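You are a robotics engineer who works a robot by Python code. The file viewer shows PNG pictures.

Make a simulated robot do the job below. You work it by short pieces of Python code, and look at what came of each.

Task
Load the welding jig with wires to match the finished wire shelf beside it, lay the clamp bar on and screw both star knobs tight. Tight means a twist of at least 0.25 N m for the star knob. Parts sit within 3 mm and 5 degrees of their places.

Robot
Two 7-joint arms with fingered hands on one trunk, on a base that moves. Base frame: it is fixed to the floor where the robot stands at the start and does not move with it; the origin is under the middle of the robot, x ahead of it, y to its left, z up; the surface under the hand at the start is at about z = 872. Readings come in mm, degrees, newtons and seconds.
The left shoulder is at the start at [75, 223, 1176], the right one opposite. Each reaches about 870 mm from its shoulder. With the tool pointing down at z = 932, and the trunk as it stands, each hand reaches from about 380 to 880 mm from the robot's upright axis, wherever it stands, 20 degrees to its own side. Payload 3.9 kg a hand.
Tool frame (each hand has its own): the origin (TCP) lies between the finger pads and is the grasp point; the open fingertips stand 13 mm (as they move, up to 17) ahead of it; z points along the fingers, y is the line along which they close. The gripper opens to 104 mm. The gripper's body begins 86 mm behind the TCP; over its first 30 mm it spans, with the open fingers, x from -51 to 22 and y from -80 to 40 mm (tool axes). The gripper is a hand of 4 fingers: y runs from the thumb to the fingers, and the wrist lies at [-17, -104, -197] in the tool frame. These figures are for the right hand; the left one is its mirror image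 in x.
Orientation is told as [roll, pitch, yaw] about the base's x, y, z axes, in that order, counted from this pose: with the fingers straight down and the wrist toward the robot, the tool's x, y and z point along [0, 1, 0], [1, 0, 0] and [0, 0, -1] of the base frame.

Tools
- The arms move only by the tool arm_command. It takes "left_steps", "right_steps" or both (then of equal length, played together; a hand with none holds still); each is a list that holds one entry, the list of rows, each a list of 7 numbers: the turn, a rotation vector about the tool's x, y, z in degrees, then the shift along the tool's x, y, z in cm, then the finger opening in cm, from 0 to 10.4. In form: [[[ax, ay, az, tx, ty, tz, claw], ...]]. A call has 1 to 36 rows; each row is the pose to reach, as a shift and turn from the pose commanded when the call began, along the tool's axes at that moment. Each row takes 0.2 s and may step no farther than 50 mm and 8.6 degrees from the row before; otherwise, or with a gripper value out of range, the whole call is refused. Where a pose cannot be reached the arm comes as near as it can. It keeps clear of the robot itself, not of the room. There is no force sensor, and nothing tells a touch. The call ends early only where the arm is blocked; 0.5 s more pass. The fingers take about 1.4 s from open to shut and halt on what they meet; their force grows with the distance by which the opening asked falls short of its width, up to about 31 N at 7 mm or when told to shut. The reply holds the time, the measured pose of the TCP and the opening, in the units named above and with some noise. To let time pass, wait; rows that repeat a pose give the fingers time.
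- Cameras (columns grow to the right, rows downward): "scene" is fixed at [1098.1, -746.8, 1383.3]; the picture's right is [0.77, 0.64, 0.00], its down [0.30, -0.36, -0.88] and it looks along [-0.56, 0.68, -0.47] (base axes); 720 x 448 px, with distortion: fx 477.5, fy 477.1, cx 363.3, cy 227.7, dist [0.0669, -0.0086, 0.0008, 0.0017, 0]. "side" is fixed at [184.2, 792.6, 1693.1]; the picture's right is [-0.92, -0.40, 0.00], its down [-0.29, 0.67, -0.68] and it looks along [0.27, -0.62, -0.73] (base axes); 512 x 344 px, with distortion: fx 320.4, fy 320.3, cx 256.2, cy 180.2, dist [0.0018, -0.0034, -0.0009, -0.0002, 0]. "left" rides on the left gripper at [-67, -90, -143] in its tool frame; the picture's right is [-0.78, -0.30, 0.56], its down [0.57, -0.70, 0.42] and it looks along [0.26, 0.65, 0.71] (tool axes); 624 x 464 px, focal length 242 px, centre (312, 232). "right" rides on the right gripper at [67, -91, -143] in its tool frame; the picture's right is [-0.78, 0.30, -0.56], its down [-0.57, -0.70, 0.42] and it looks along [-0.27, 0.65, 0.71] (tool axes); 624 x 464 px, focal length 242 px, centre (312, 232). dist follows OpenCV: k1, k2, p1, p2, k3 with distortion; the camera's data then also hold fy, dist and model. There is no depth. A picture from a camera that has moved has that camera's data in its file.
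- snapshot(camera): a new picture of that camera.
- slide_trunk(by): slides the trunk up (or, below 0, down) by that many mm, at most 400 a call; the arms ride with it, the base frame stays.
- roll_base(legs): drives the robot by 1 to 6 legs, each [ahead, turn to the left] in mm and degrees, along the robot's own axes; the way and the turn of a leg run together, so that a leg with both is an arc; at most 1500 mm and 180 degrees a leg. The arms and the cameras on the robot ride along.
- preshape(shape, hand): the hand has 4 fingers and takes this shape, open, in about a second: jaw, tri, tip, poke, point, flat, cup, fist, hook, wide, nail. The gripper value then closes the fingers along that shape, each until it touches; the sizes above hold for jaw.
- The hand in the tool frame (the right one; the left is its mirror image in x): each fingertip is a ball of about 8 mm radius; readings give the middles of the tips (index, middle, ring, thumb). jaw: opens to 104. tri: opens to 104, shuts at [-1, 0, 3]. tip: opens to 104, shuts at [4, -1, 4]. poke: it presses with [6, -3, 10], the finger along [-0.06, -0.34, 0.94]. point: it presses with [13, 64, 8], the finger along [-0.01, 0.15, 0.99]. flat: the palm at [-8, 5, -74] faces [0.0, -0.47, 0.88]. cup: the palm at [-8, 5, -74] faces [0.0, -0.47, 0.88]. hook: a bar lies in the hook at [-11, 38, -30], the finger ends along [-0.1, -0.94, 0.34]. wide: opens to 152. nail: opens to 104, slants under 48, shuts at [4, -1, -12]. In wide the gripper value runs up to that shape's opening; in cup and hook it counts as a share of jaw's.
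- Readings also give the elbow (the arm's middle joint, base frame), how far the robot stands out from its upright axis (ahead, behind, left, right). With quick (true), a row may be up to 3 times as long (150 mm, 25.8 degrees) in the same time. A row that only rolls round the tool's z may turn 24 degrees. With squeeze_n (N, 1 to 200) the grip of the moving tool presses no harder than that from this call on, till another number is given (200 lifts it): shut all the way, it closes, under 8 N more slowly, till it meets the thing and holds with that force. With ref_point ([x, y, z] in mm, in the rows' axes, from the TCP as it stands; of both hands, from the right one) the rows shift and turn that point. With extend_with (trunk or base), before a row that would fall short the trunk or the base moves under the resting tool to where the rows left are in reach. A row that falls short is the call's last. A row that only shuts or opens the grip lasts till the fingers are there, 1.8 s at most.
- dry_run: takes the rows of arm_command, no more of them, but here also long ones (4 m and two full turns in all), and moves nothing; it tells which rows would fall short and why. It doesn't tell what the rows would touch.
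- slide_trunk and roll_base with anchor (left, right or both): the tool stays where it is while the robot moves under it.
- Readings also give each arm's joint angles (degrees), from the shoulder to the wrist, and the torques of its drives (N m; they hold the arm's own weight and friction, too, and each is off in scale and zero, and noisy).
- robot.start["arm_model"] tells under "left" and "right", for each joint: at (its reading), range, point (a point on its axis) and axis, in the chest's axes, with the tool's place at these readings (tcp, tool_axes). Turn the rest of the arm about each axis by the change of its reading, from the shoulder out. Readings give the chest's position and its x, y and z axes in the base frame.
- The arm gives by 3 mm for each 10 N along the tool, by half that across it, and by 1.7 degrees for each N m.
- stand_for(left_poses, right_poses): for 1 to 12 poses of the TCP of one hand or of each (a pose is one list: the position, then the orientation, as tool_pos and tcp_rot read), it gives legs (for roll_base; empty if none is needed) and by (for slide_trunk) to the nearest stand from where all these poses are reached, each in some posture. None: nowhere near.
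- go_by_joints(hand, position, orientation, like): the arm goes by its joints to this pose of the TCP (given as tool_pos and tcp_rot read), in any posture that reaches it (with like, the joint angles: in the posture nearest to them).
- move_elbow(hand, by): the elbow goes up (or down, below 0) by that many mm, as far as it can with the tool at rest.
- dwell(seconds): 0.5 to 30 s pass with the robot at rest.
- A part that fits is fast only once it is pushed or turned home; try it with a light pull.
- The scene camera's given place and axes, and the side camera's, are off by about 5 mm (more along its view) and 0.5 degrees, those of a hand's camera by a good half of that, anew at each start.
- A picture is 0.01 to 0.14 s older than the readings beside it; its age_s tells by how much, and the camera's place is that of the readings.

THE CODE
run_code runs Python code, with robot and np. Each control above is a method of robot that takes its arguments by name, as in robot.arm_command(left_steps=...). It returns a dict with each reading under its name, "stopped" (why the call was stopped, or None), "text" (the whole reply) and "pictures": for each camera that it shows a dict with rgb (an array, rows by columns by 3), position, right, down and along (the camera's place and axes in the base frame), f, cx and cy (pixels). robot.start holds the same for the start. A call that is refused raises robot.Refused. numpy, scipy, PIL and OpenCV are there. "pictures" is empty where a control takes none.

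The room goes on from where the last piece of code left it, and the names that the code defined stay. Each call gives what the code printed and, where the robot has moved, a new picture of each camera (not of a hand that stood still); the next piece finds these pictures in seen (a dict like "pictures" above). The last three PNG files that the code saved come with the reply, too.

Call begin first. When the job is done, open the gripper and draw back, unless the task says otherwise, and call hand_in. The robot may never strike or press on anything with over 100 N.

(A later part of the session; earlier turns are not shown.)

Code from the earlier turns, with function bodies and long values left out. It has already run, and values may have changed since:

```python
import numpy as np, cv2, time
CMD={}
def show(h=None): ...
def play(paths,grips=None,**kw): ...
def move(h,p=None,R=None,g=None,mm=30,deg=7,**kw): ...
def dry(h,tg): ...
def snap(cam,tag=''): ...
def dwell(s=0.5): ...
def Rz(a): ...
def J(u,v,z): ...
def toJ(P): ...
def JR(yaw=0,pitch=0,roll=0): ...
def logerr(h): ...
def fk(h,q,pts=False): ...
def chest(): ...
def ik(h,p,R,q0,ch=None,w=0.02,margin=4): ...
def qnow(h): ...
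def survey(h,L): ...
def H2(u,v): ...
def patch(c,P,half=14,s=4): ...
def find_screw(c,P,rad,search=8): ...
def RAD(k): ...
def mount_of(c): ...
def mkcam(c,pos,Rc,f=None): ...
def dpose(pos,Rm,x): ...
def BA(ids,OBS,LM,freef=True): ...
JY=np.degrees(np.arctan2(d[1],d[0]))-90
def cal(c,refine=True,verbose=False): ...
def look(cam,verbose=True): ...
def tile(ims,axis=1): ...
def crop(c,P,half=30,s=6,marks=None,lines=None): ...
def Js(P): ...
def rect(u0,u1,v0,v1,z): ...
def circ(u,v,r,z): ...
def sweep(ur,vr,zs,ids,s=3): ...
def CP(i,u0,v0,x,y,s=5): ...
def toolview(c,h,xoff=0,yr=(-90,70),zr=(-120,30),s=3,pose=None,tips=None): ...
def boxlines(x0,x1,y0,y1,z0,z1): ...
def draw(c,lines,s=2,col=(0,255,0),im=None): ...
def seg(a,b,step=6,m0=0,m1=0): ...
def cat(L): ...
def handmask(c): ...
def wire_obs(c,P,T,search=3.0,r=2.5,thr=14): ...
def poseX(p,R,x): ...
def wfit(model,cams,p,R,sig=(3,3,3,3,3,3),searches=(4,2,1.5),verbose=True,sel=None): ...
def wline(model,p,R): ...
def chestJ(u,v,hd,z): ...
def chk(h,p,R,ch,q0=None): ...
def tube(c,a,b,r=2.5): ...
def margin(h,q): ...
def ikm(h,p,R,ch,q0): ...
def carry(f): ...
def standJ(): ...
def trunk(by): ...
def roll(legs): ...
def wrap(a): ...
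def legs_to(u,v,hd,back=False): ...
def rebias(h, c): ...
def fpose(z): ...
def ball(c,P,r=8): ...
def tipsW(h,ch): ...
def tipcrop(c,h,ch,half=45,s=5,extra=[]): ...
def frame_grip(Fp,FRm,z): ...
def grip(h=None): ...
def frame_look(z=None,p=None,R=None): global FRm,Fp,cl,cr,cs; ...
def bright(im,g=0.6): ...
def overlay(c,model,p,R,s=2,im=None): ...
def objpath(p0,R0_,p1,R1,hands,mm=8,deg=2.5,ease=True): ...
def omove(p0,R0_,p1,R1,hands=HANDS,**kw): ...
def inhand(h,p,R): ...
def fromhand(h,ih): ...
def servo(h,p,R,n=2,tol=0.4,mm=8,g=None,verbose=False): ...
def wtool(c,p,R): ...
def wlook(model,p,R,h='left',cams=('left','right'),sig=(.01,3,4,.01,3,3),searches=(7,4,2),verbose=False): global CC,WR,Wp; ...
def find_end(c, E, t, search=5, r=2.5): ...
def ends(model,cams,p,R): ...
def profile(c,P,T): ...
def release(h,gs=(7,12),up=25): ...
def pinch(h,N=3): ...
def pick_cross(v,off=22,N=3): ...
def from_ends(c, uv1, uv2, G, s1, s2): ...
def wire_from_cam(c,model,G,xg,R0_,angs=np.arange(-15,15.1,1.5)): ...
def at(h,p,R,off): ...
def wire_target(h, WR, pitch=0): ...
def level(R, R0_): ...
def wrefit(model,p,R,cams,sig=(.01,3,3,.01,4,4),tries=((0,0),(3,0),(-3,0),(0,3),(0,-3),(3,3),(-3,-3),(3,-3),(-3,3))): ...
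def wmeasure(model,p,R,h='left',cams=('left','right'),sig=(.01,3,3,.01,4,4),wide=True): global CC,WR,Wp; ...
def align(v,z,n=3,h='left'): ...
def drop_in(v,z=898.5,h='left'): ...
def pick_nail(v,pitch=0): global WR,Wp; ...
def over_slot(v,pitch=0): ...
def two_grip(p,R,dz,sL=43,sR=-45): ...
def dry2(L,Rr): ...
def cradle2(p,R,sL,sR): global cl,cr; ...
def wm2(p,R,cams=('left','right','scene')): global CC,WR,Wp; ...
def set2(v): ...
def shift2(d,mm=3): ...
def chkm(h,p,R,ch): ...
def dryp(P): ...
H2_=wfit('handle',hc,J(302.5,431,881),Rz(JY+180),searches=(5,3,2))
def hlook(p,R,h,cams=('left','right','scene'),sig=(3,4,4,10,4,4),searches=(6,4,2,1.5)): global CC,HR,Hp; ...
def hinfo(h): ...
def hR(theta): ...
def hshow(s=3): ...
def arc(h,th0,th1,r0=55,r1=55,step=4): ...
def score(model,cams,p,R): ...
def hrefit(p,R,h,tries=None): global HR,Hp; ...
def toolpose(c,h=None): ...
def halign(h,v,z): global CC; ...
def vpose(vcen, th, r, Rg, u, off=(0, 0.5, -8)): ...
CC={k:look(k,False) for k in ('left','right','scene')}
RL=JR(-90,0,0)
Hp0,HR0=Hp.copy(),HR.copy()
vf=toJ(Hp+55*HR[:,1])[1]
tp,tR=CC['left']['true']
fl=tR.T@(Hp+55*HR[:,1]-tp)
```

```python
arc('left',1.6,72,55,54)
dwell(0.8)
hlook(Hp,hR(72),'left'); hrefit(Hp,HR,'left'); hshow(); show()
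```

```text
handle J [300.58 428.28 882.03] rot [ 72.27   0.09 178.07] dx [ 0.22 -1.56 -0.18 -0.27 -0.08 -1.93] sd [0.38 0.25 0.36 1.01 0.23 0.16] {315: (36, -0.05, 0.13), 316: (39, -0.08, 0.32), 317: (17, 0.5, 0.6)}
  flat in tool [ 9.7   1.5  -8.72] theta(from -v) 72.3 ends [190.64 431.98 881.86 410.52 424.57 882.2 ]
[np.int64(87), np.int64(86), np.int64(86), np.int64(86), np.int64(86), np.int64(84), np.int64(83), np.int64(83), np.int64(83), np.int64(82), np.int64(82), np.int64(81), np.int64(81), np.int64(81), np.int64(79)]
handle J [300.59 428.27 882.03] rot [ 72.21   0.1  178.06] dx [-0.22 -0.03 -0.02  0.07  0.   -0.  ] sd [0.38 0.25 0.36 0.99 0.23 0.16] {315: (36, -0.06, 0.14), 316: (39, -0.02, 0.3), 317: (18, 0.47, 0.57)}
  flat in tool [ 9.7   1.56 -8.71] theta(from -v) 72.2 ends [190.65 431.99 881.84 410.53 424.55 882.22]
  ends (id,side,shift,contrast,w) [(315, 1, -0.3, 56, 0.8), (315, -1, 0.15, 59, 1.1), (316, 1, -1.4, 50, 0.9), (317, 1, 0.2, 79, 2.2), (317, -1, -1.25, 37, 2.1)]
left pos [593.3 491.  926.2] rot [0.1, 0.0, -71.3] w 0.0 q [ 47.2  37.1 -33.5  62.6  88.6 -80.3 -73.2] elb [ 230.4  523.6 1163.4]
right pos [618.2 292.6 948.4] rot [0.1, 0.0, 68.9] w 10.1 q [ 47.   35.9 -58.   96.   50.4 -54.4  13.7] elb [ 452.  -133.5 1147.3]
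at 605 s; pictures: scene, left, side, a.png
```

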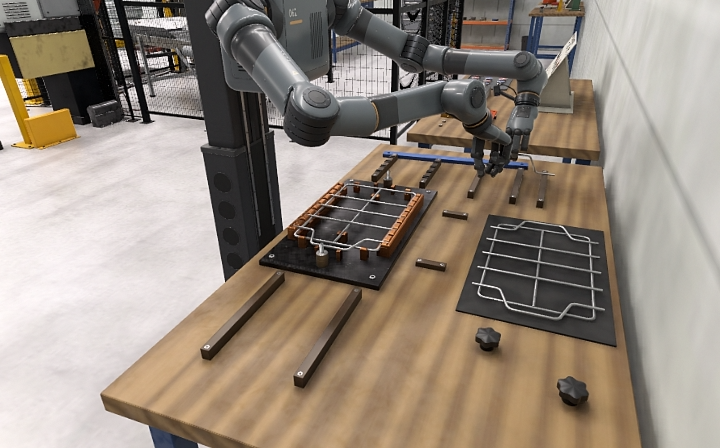

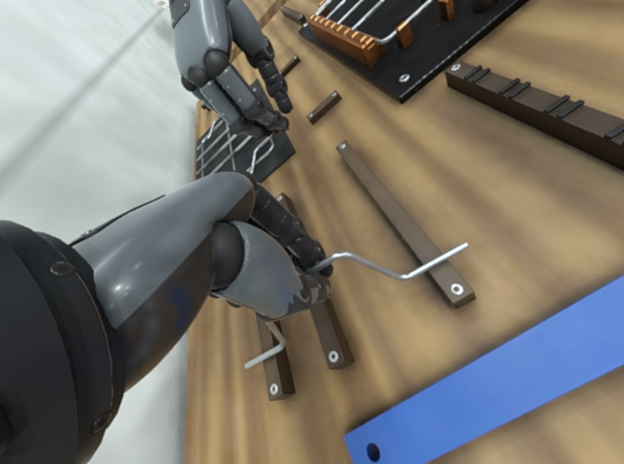

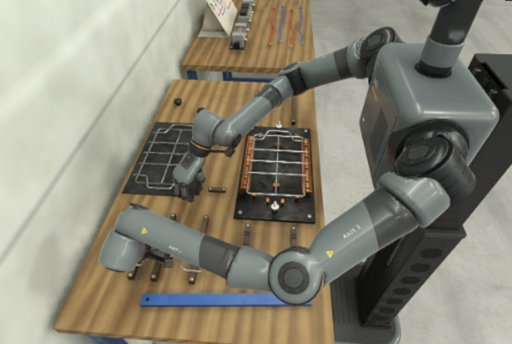

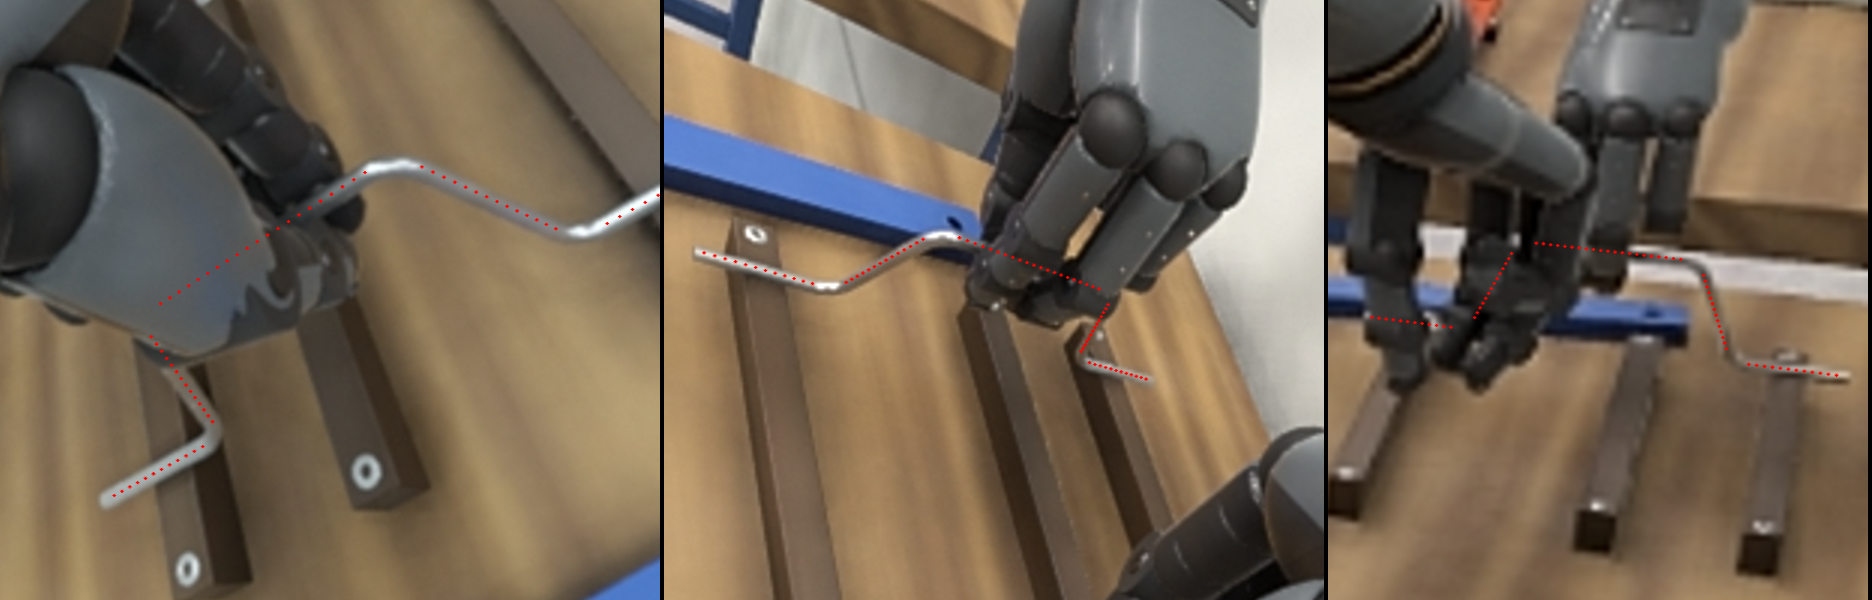

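```python
ax=-HR[:,0]; ax=ax if (ax@Rz(JY))[0]>0 else -ax
move('left',CMD['left'][0]+[0,0,-1.5],mm=1)
move('left',CMD['left'][0]+9*ax,mm=1.5)
dwell(0.8)
hlook(Hp,HR,'left'); hrefit(Hp,HR,'left',[(du,0,0,0,0,c) for du in (0,3,6,9) for c in (-2,0,2)]); hshow(); show()
```

```text
handle J [300.61 428.27 882.12] rot [ 74.48   0.13 178.08] dx [ 0.02 -0.    0.09 -2.26  0.05  0.01] sd [0.39 0.25 0.33 0.75 0.23 0.16] {318: (40, 0.02, 0.13), 319: (40, -0.19, 0.3), 320: (23, 0.57, 0.76)}
  flat in tool [  1.24  -0.08 -10.77] theta(from -v) 74.5 ends [190.67 431.95 881.87 410.55 424.58 882.37]
[np.int64(91), np.int64(90), np.int64(90), np.int64(90), np.int64(89), np.int64(89), np.int64(88), np.int64(88), np.int64(87), np.int64(87), np.int64(84), np.int64(79)]
handle J [300.51 428.26 882.14] rot [ 74.53   0.13 178.09] dx [-0.26 -0.   -0.02 -0.13  0.    0.02] sd [0.4  0.25 0.33 0.76 0.23 0.16] {318: (39, 0.11, 0.11), 319: (38, -0.17, 0.28), 320: (24, 0.55, 0.8)}
  flat in tool [  1.15  -0.12 -10.81] theta(from -v) 74.5 ends [190.57 431.92 881.9  410.45 424.59 882.39]
  ends (id,side,shift,contrast,w) [(318, 1, -0.55, 58, 0.8), (318, -1, 0.0, 65, 1.0), (319, 1, -1.5, 49, 0.9), (320, 1, 0.1, 79, 2.2), (320, -1, -1.5, 43, 2.1)]
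left pos [600.2 492.8 924.5] rot [0.1, 0.0, -71.3] w 0.0 q [ 49.3  35.5 -33.8  58.2  88.5 -80.5 -75.1] elb [ 240.8  514.7 1168. ]
right pos [618.1 292.6 948.4] rot [0.1, 0.0, 68.9] w 10.1 q [ 47.   35.9 -58.   96.   50.4 -54.4  13.7] elb [ 452.  -133.5 1147.3]
at 608 s; pictures: scene, left, side, a.png
```

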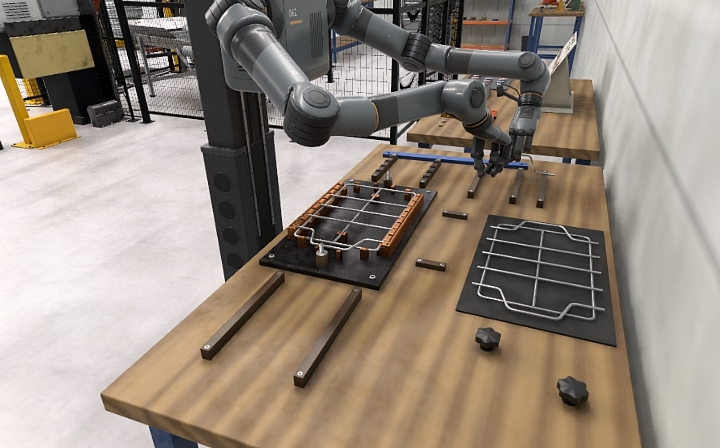

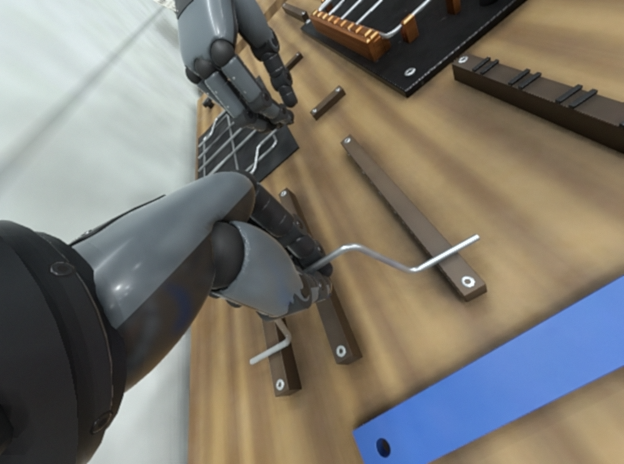

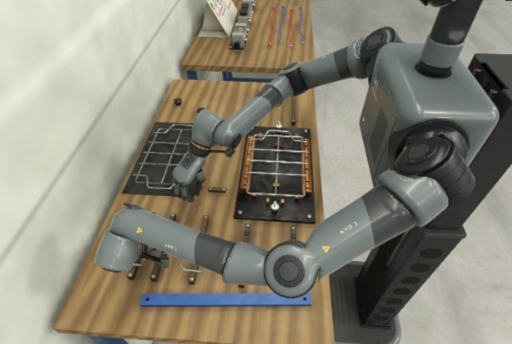

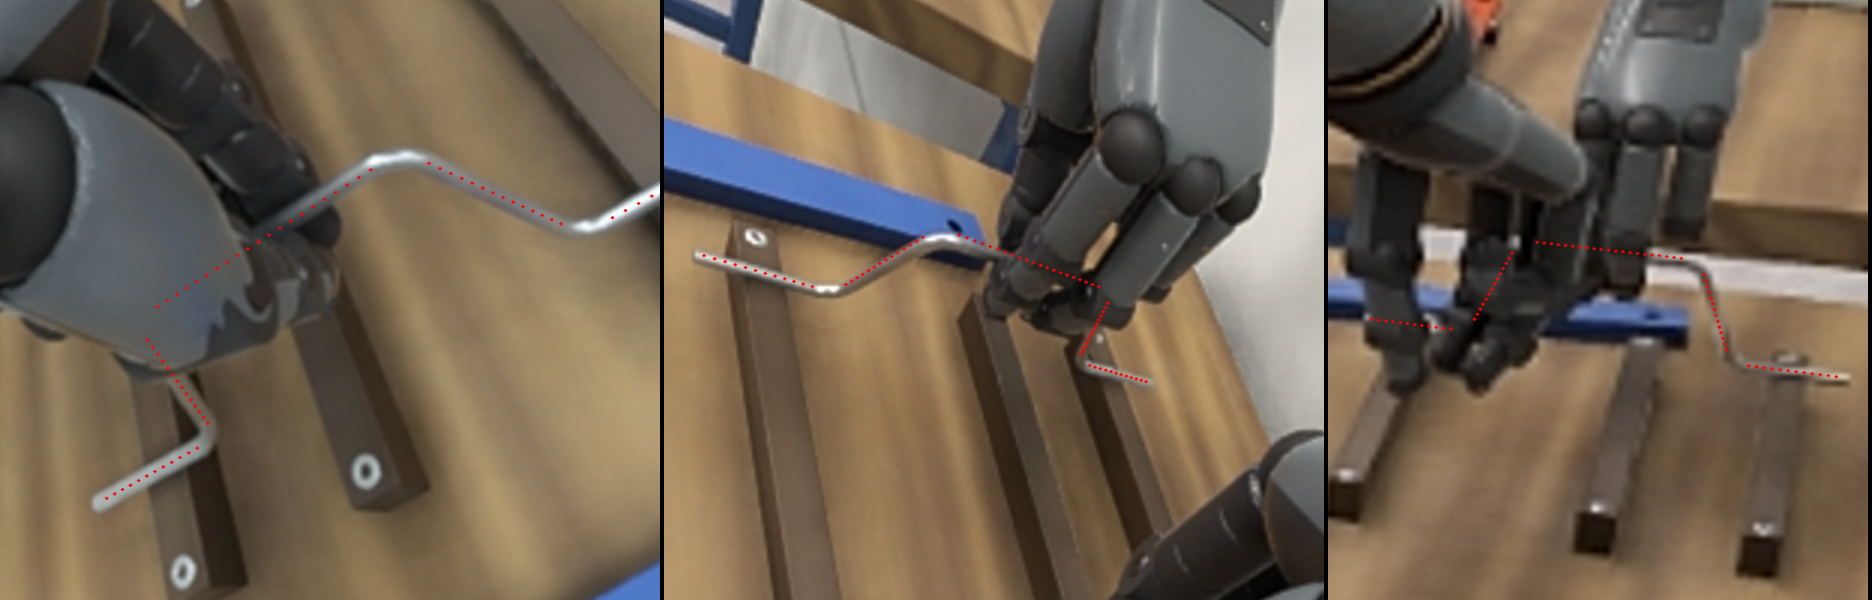

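```python
tp=CC['left']['true'][0]; dv=toJ(Hp)[1]-toJ(tp)[1]+0.8; print(dv)
move('left',CMD['left'][0]+Rz(JY)@np.array([0.5,dv,2.0]),mm=2)
move('left',CMD['left'][0]+[0,0,13],mm=2)
dwell(1.5)
CC={k:look(k,False) for k in ('left','right','scene')}
hrefit(Hp+[0,0,11],Rz(-1.5)@hR(90),'left',[(0,0,0,a,b,c) for a in (-4,4) for b in (-3,0,3) for c in (-2,0,2)]); hshow(); show()
```

```text
15.584372967943683
[np.int64(83), np.int64(83), np.int64(82), np.int64(81), np.int64(81), np.int64(81), np.int64(80), np.int64(80), np.int64(80), np.int64(80), np.int64(80), np.int64(80), np.int64(79), np.int64(79), np.int64(79), np.int64(79), np.int64(78), np.int64(72)]
handle J [300.63 426.35 893.46] rot [ 91.46  -0.04 176.13] dx [ 0.1  -0.17  0.05  0.2  -0.08 -0.1 ] sd [0.43 0.65 0.4  0.95 0.32 0.43] {321: (26, 0.0, 0.53), 322: (49, 0.21, 0.45), 323: (23, -0.31, 0.58)}
  flat in tool [ 1.78  1.4  -9.59] theta(from -v) 91.5 ends [190.88 433.78 893.53 410.38 418.92 893.39]
  ends (id,side,shift,contrast,w) [(321, 1, 0.8, 50, 0.8), (322, 1, 0.3, 47, 0.9)]
left pos [596.2 509.1 939.4] rot [0.1, -0.1, -71.2] w 0.0 q [ 49.3  37.4 -32.5  59.1  89.2 -82.5 -75.2] elb [ 238.8  522.6 1173.6]
right pos [618.2 292.6 948.4] rot [0.1, 0.0, 68.9] w 10.1 q [ 47.   35.9 -58.   96.   50.4 -54.4  13.7] elb [ 452.  -133.5 1147.3]
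at 613 s; pictures: scene, left, side, a.png
```

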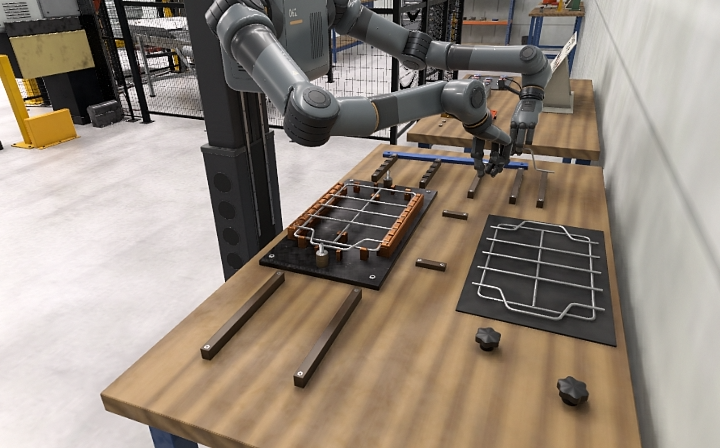

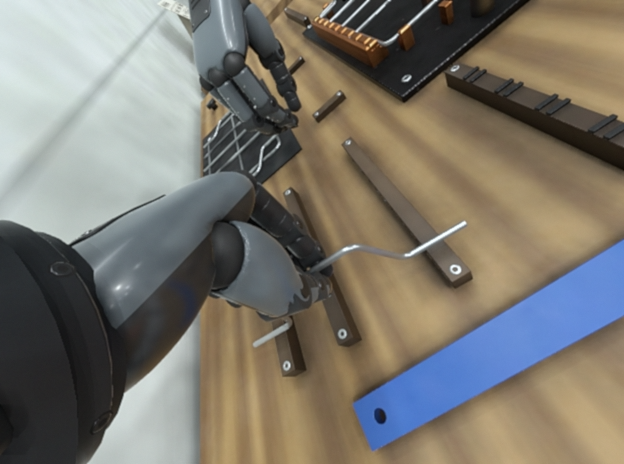

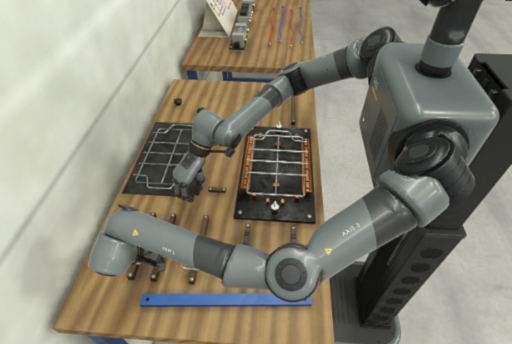

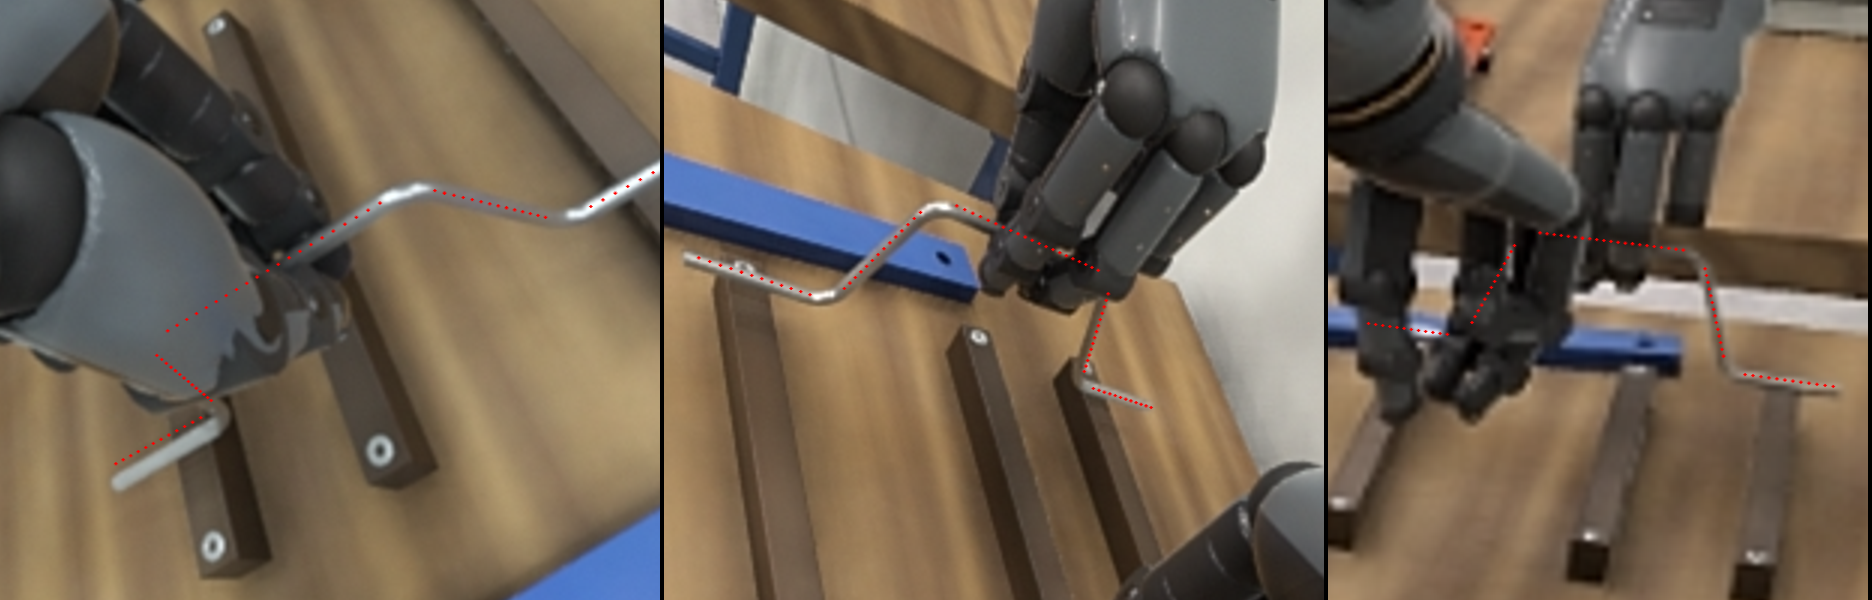

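```python
dwell(1.0)
CC={k:look(k,False) for k in ('left','right','scene')}
hrefit(Hp,HR,'left',[(0,dv,0,a,b,c) for dv in (0,2) for a in (0,) for b in (-1.5,0,1.5) for c in (-2,0,2,4)]); hshow()
```

```text
[np.int64(81), np.int64(81), np.int64(81), np.int64(81), np.int64(80), np.int64(80), np.int64(80), np.int64(80), np.int64(79), np.int64(79), np.int64(79), np.int64(79), np.int64(79), np.int64(79), np.int64(78), np.int64(78), np.int64(78), np.int64(78), np.int64(78), np.int64(77), np.int64(77), np.int64(77), np.int64(76), np.int64(76)]
handle J [300.91 426.43 893.61] rot [ 91.77   0.07 176.09] dx [ 0.06  0.09 -0.1   0.25  0.03  0.08] sd [0.42 0.66 0.42 0.96 0.32 0.44] {324: (25, 0.01, 0.51), 325: (48, 0.15, 0.42), 326: (21, -0.17, 0.57)}
  flat in tool [ 1.99  1.08 -9.71] theta(from -v) 91.8 ends [191.17 433.93 893.48 410.66 418.92 893.75]
  ends (id,side,shift,contrast,w) [(324, 1, 1.1, 47, 0.8), (325, 1, 0.55, 46, 0.9)]
at 614 s; pictures: scene, side, a.png
```

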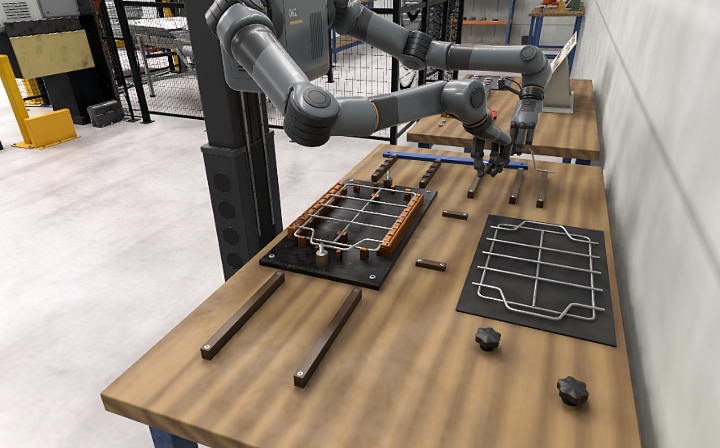

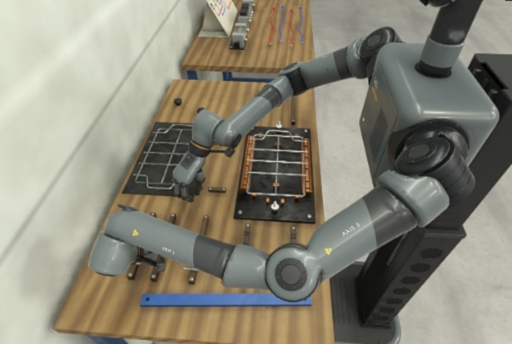

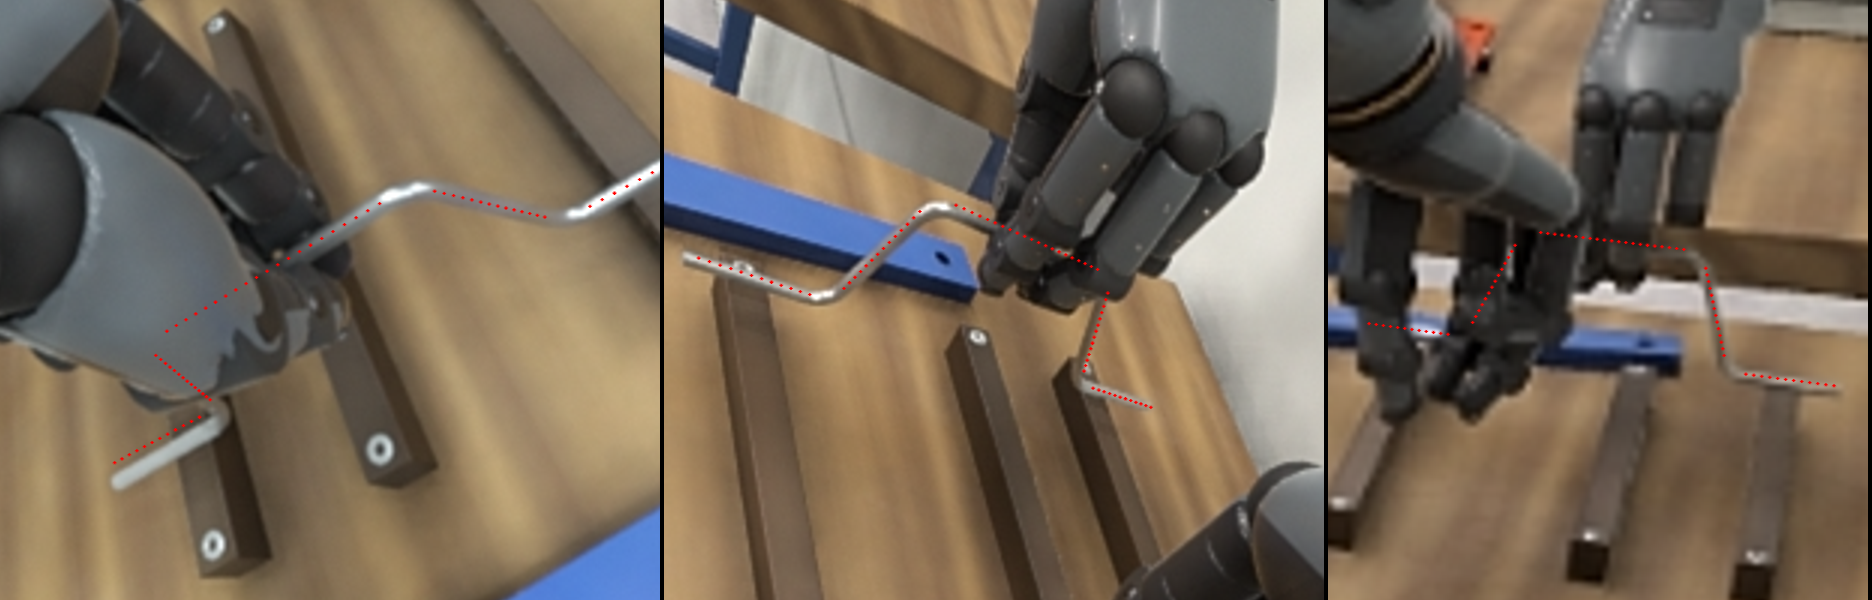

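```python
move('right',J(200,120,985),JR(70,0,0),mm=25)
move('right',J(70,-40,975),JR(90,0,0),mm=25)
hr_=hR(90); Hq=Rz(-2.5)@hr_
p0=Hp.copy(); pa=p0.copy(); pa[2]=945
omove(p0,Hq,pa,Hq,hands=['left'],mm=8,deg=1)
omove(pa,Hq,J(0,120,945),hr_,hands=['left'],mm=16,deg=1)
dwell(1.5)
CC={k:look(k,False) for k in ('left','right','scene')}
print(toJ(CC['left']['true'][0]),toJ(CMD['left'][0]))
d=CC['left']['true'][0]-CMD['left'][0]
hrefit(J(0,120,945)+d,hr_,'left',[(0,dv,dz,0,b,c) for dv,dz in ((0,0),(2,-2)) for b in (-2,0,2) for c in (-2,0,2)]); hshow(); show()
```

```text
[ -2.17 121.03 989.65] [ -1.04 122.76 991.02]
[np.int64(86), np.int64(86), np.int64(86), np.int64(85), np.int64(85), np.int64(84), np.int64(84), np.int64(83), np.int64(83), np.int64(83), np.int64(82), np.int64(81), np.int64(81), np.int64(81), np.int64(80), np.int64(80), np.int64(80), np.int64(80)]
handle J [ -1.15 119.5  943.65] rot [ 92.34  -0.62 179.78] dx [-0.03  0.01  0.02 -0.04  0.01  0.03] sd [0.31 0.68 0.37 0.82 0.34 0.45] {327: (29, 0.05, 0.19), 328: (52, 0.19, 0.35), 329: (15, -0.02, 0.51)}
  flat in tool [ 1.62 -0.66 -8.96] theta(from -v) 92.3 ends [-111.14  119.91  944.85  108.84  119.09  942.45]
  ends (id,side,shift,contrast,w) [(327, 1, -0.6, 109, 0.8), (327, -1, 0.35, 52, 1.1), (329, -1, -0.35, 90, 1.8)]
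left pos [411.1 119.6 990.1] rot [-0.2, 0.2, -68.7] w 0.0 q [ 31.1  30.3 -57.8 130.8  48.3 -75.1  -3.1] elb [ 174.6  484.9 1081.5]
right pos [531.4  -5.4 976.2] rot [0.0, 0.1, 108.8] w 10.1 q [ 20.4  88.2 -35.2 124.1 113.2 -55.6 -61.7] elb [ 353.1 -343.6 1282.8]
at 631 s; pictures: scene, right, left, side, a.png
```

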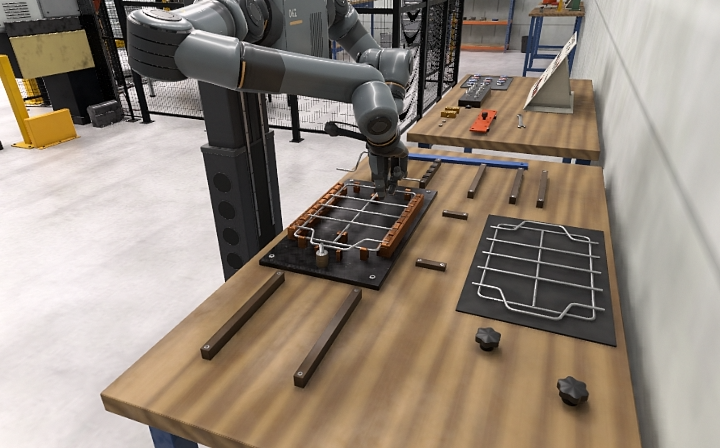

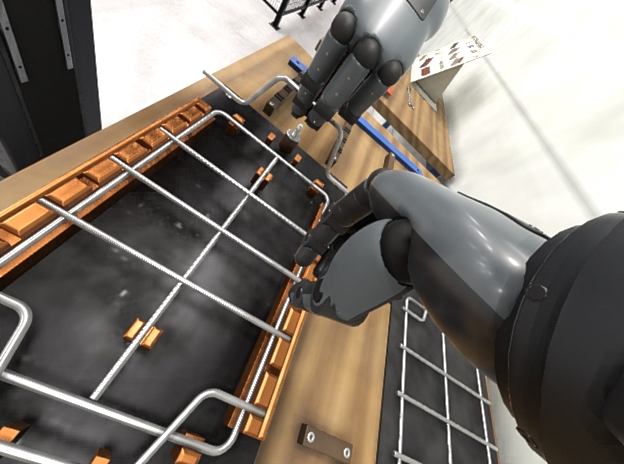

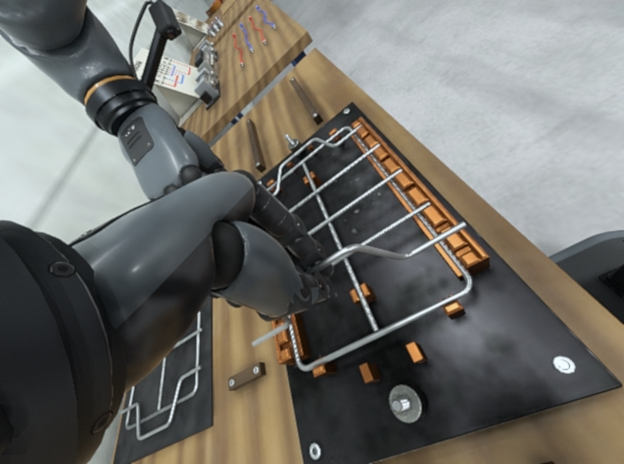

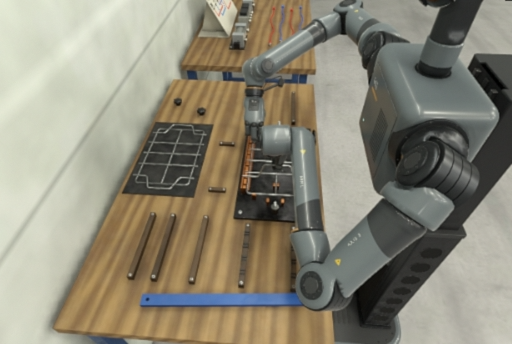

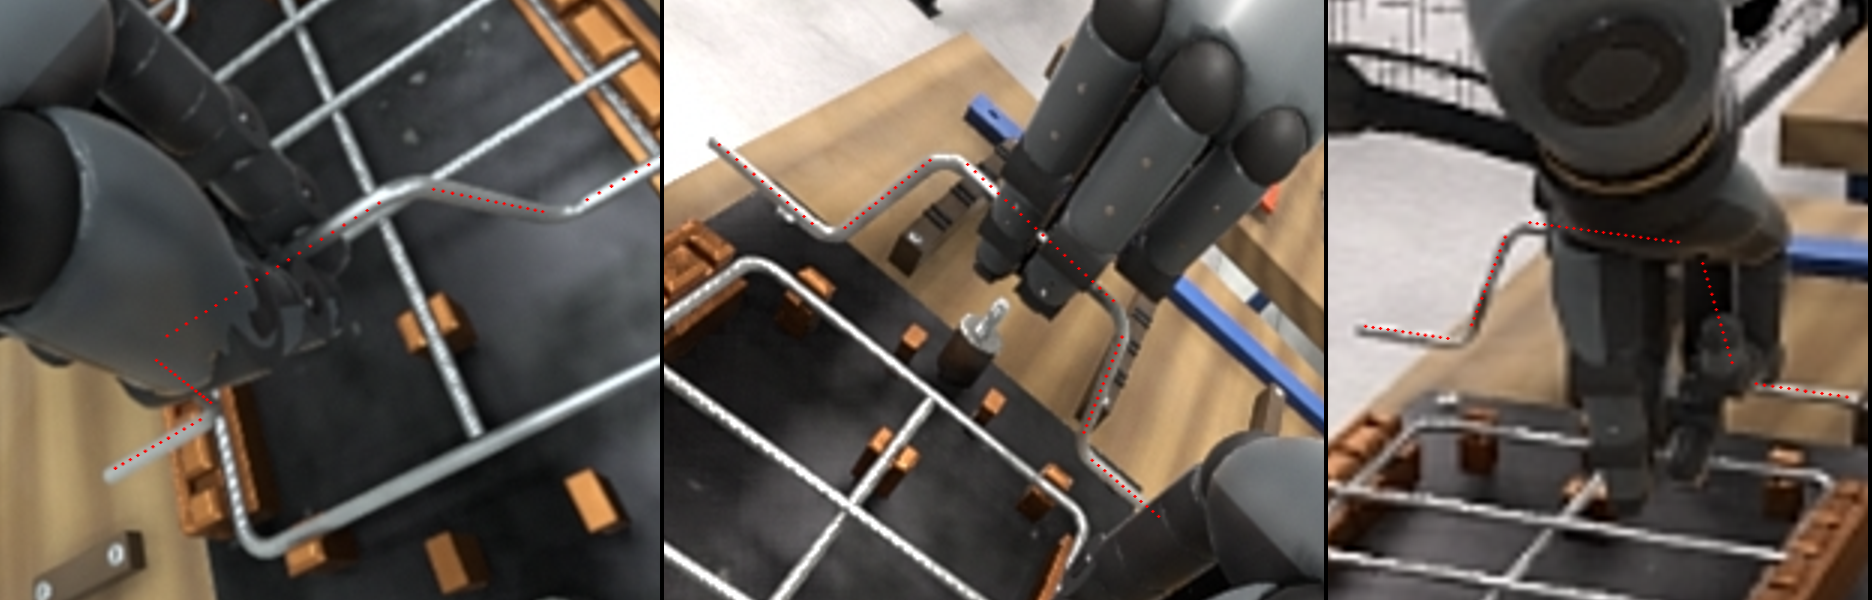

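```python
move('right',J(95,-30,965),JR(78,0,0),mm=15)
rebias('left',CC['left'])
R1=level(HR,Rz(JY+180)); p1=J(0,120,916)
omove(Hp,HR,p1,R1,hands=['left'],mm=5,deg=0.7); dwell(1.5)
CC={k:look(k,False) for k in ('left','right','scene')}
hrefit(p1,R1,'left',[(0,0,0,0,b,c) for b in (-1.5,0,1.5) for c in (-1.5,0,1.5)]); hshow(); show()
```

```text
[np.int64(88), np.int64(88), np.int64(86), np.int64(84), np.int64(83), np.int64(83), np.int64(81), np.int64(81), np.int64(81)]
handle J [  1.46 120.68 915.82] rot [  89.62    0.09 -179.8 ] dx [-0.05  0.15 -0.16  0.38  0.05  0.08] sd [0.34 0.51 0.38 0.91 0.3  0.34] {330: (24, -0.11, 0.45), 331: (54, -0.15, 0.29), 332: (25, 0.25, 0.61)}
  flat in tool [ 2.54  1.37 -8.34] theta(from -v) 89.6 ends [-108.54  120.3   915.66  111.46  121.06  915.99]
  ends (id,side,shift,contrast,w) [(330, 1, 0.35, 60, 0.8), (330, -1, 1.2, 35, 1.1), (331, 1, -0.05, 35, 1.0), (331, -1, -0.05, 38, 1.0), (332, -1, -0.5, 83, 1.8)]
left pos [411.1 120.1 963.8] rot [0.6, -0.1, -68.2] w 0.0 q [ 28.9  30.8 -60.2 128.7  45.  -71.4  -4.8] elb [ 168.9  483.4 1075.1]
right pos [552.1  10.5 964.8] rot [0.0, -0.2, 96.9] w 10.1 q [ 21.   85.9 -38.  124.  104.7 -48.3 -47.7] elb [ 355.6 -338.7 1273.3]
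at 636 s; pictures: scene, right, left, side, a.png
```

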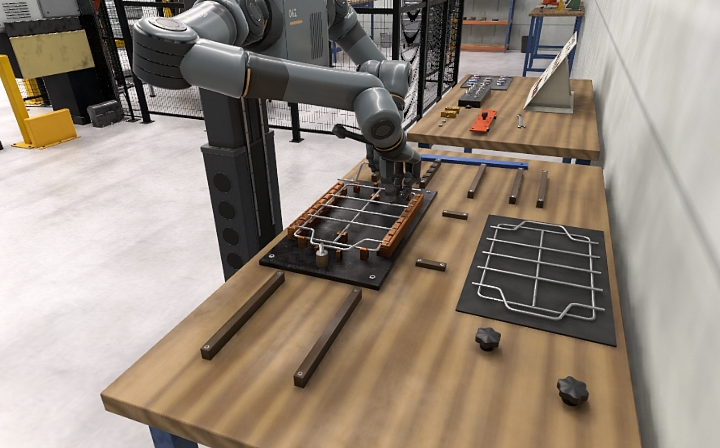

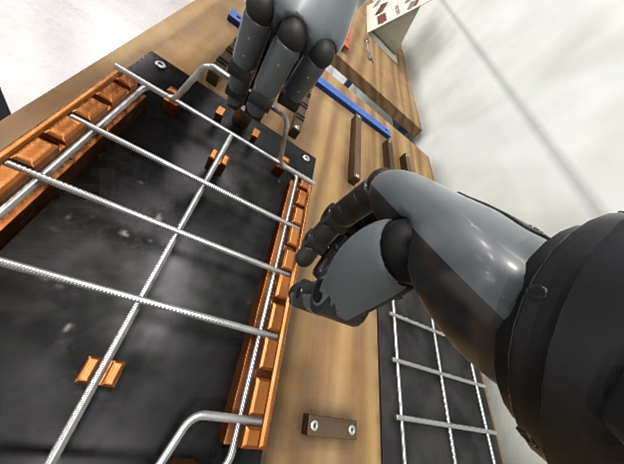

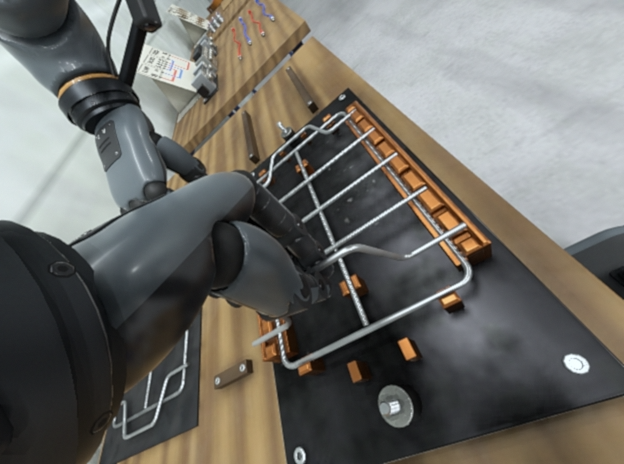

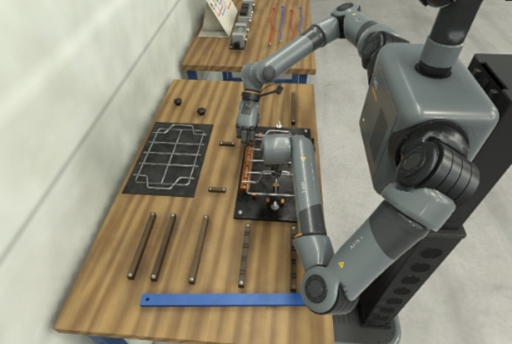

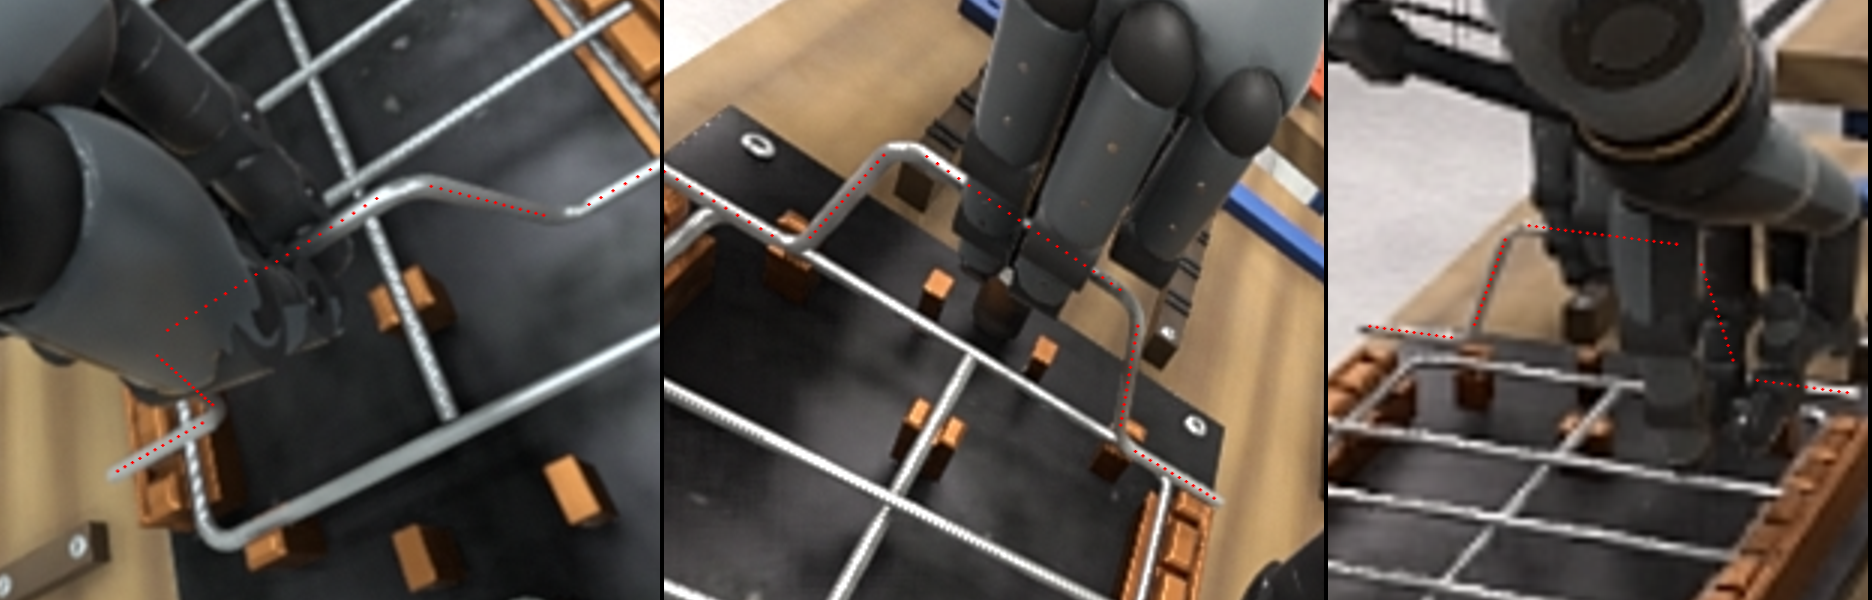

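```python
halign('left',120,907.5); hshow()
```

```text
[np.int64(90), np.int64(89), np.int64(89), np.int64(89), np.int64(88)]
handle J [ -0.2  119.32 907.44] rot [  90.13    0.16 -179.6 ] dx [ 0.04  0.15 -0.27  0.69  0.14  0.08] sd [0.34 0.49 0.4  0.86 0.31 0.33] {333: (23, -0.1, 0.21), 334: (52, -0.18, 0.3), 335: (25, 0.46, 0.48)}
  flat in tool [ 2.26  1.01 -8.3 ] theta(from -v) 90.1 ends [-110.2   118.55  907.13  109.8   120.09  907.76]
  ends (id,side,shift,contrast,w) [(333, 1, 0.1, 57, 0.8), (333, -1, 1.2, 37, 1.1), (334, 1, -0.0, 41, 1.0), (334, -1, -0.15, 66, 1.0), (335, 1, -4.85, 22, 2.0), (335, -1, 0.1, 86, 1.8)]
at 639 s; pictures: scene, left, side, a.png
```

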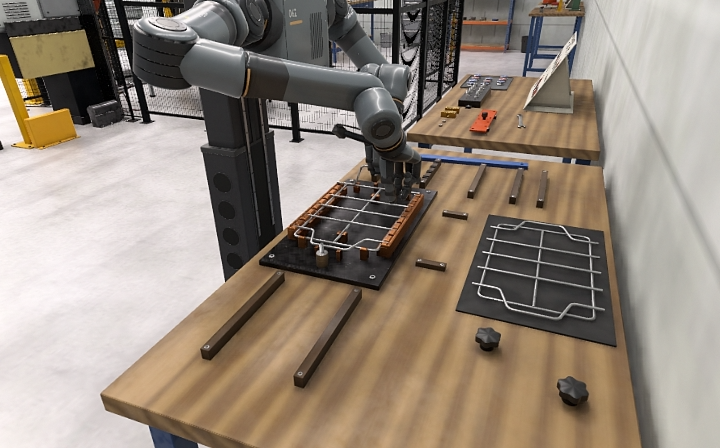

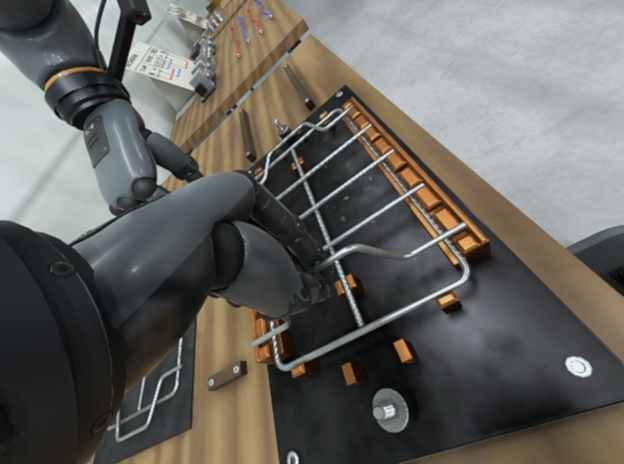

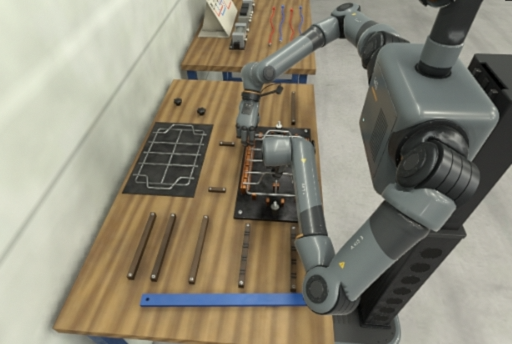

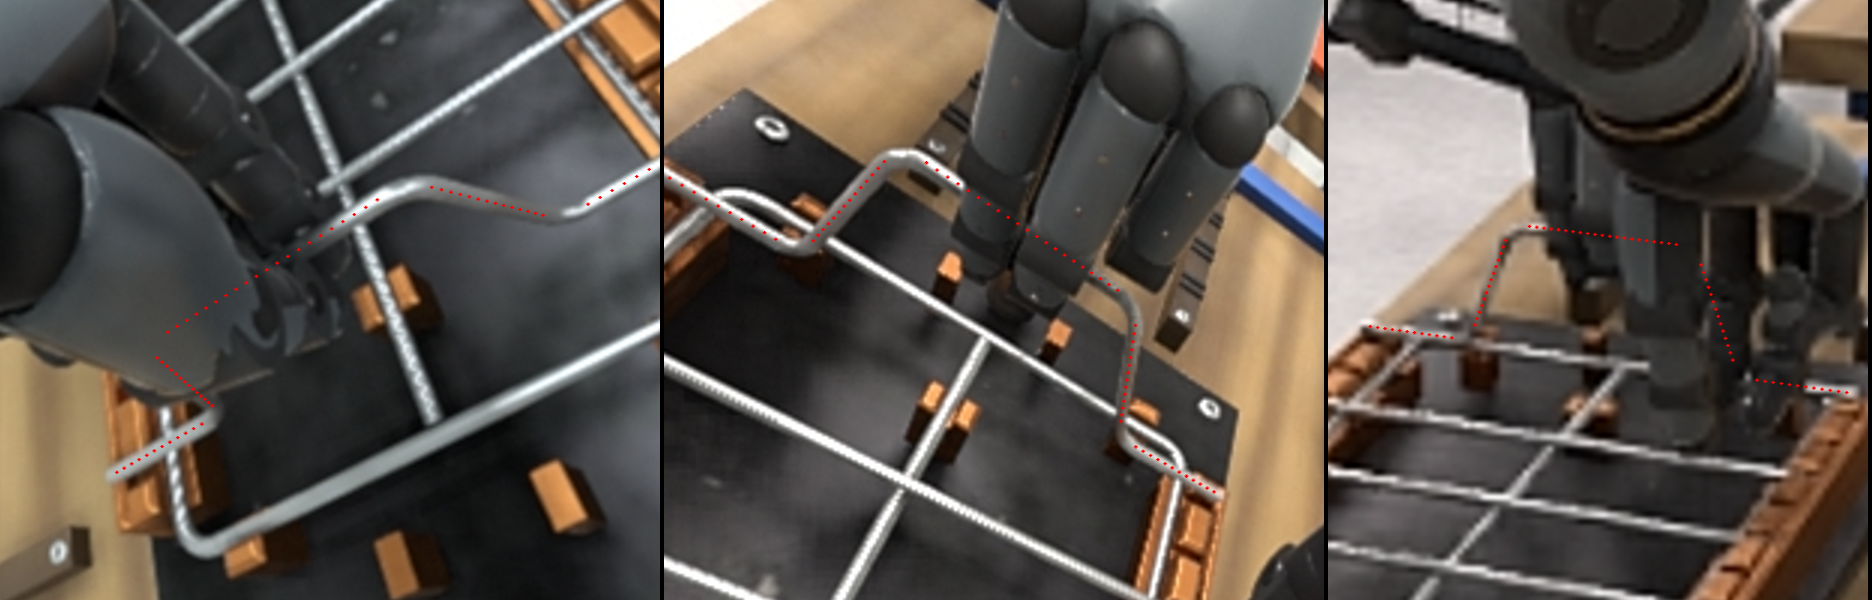

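```python
halign('left',120,895.5); hshow()
```

```text
[np.int64(94), np.int64(94), np.int64(94), np.int64(93), np.int64(93)]
handle J [  0.31 120.26 897.  ] rot [ 90.26   0.05 179.97] dx [ 0.04 -0.01 -0.01 -0.04 -0.01 -0.01] sd [0.34 0.4  0.35 0.76 0.26 0.26] {336: (23, -0.04, 0.17), 337: (54, -0.11, 0.19), 338: (21, 0.11, 0.32)}
  flat in tool [ 3.36  1.55 -9.89] theta(from -v) 90.3 ends [-109.69  120.31  896.89  110.31  120.21  897.1 ]
  ends (id,side,shift,contrast,w) [(336, 1, 0.6, 117, 0.8), (336, -1, 1.25, 68, 1.1), (337, 1, 0.05, 89, 1.0), (337, -1, 0.4, 68, 1.0), (338, 1, 0.2, 53, 2.0), (338, -1, -4.25, 31, 1.8)]
at 643 s; pictures: scene, left, side, a.png
```

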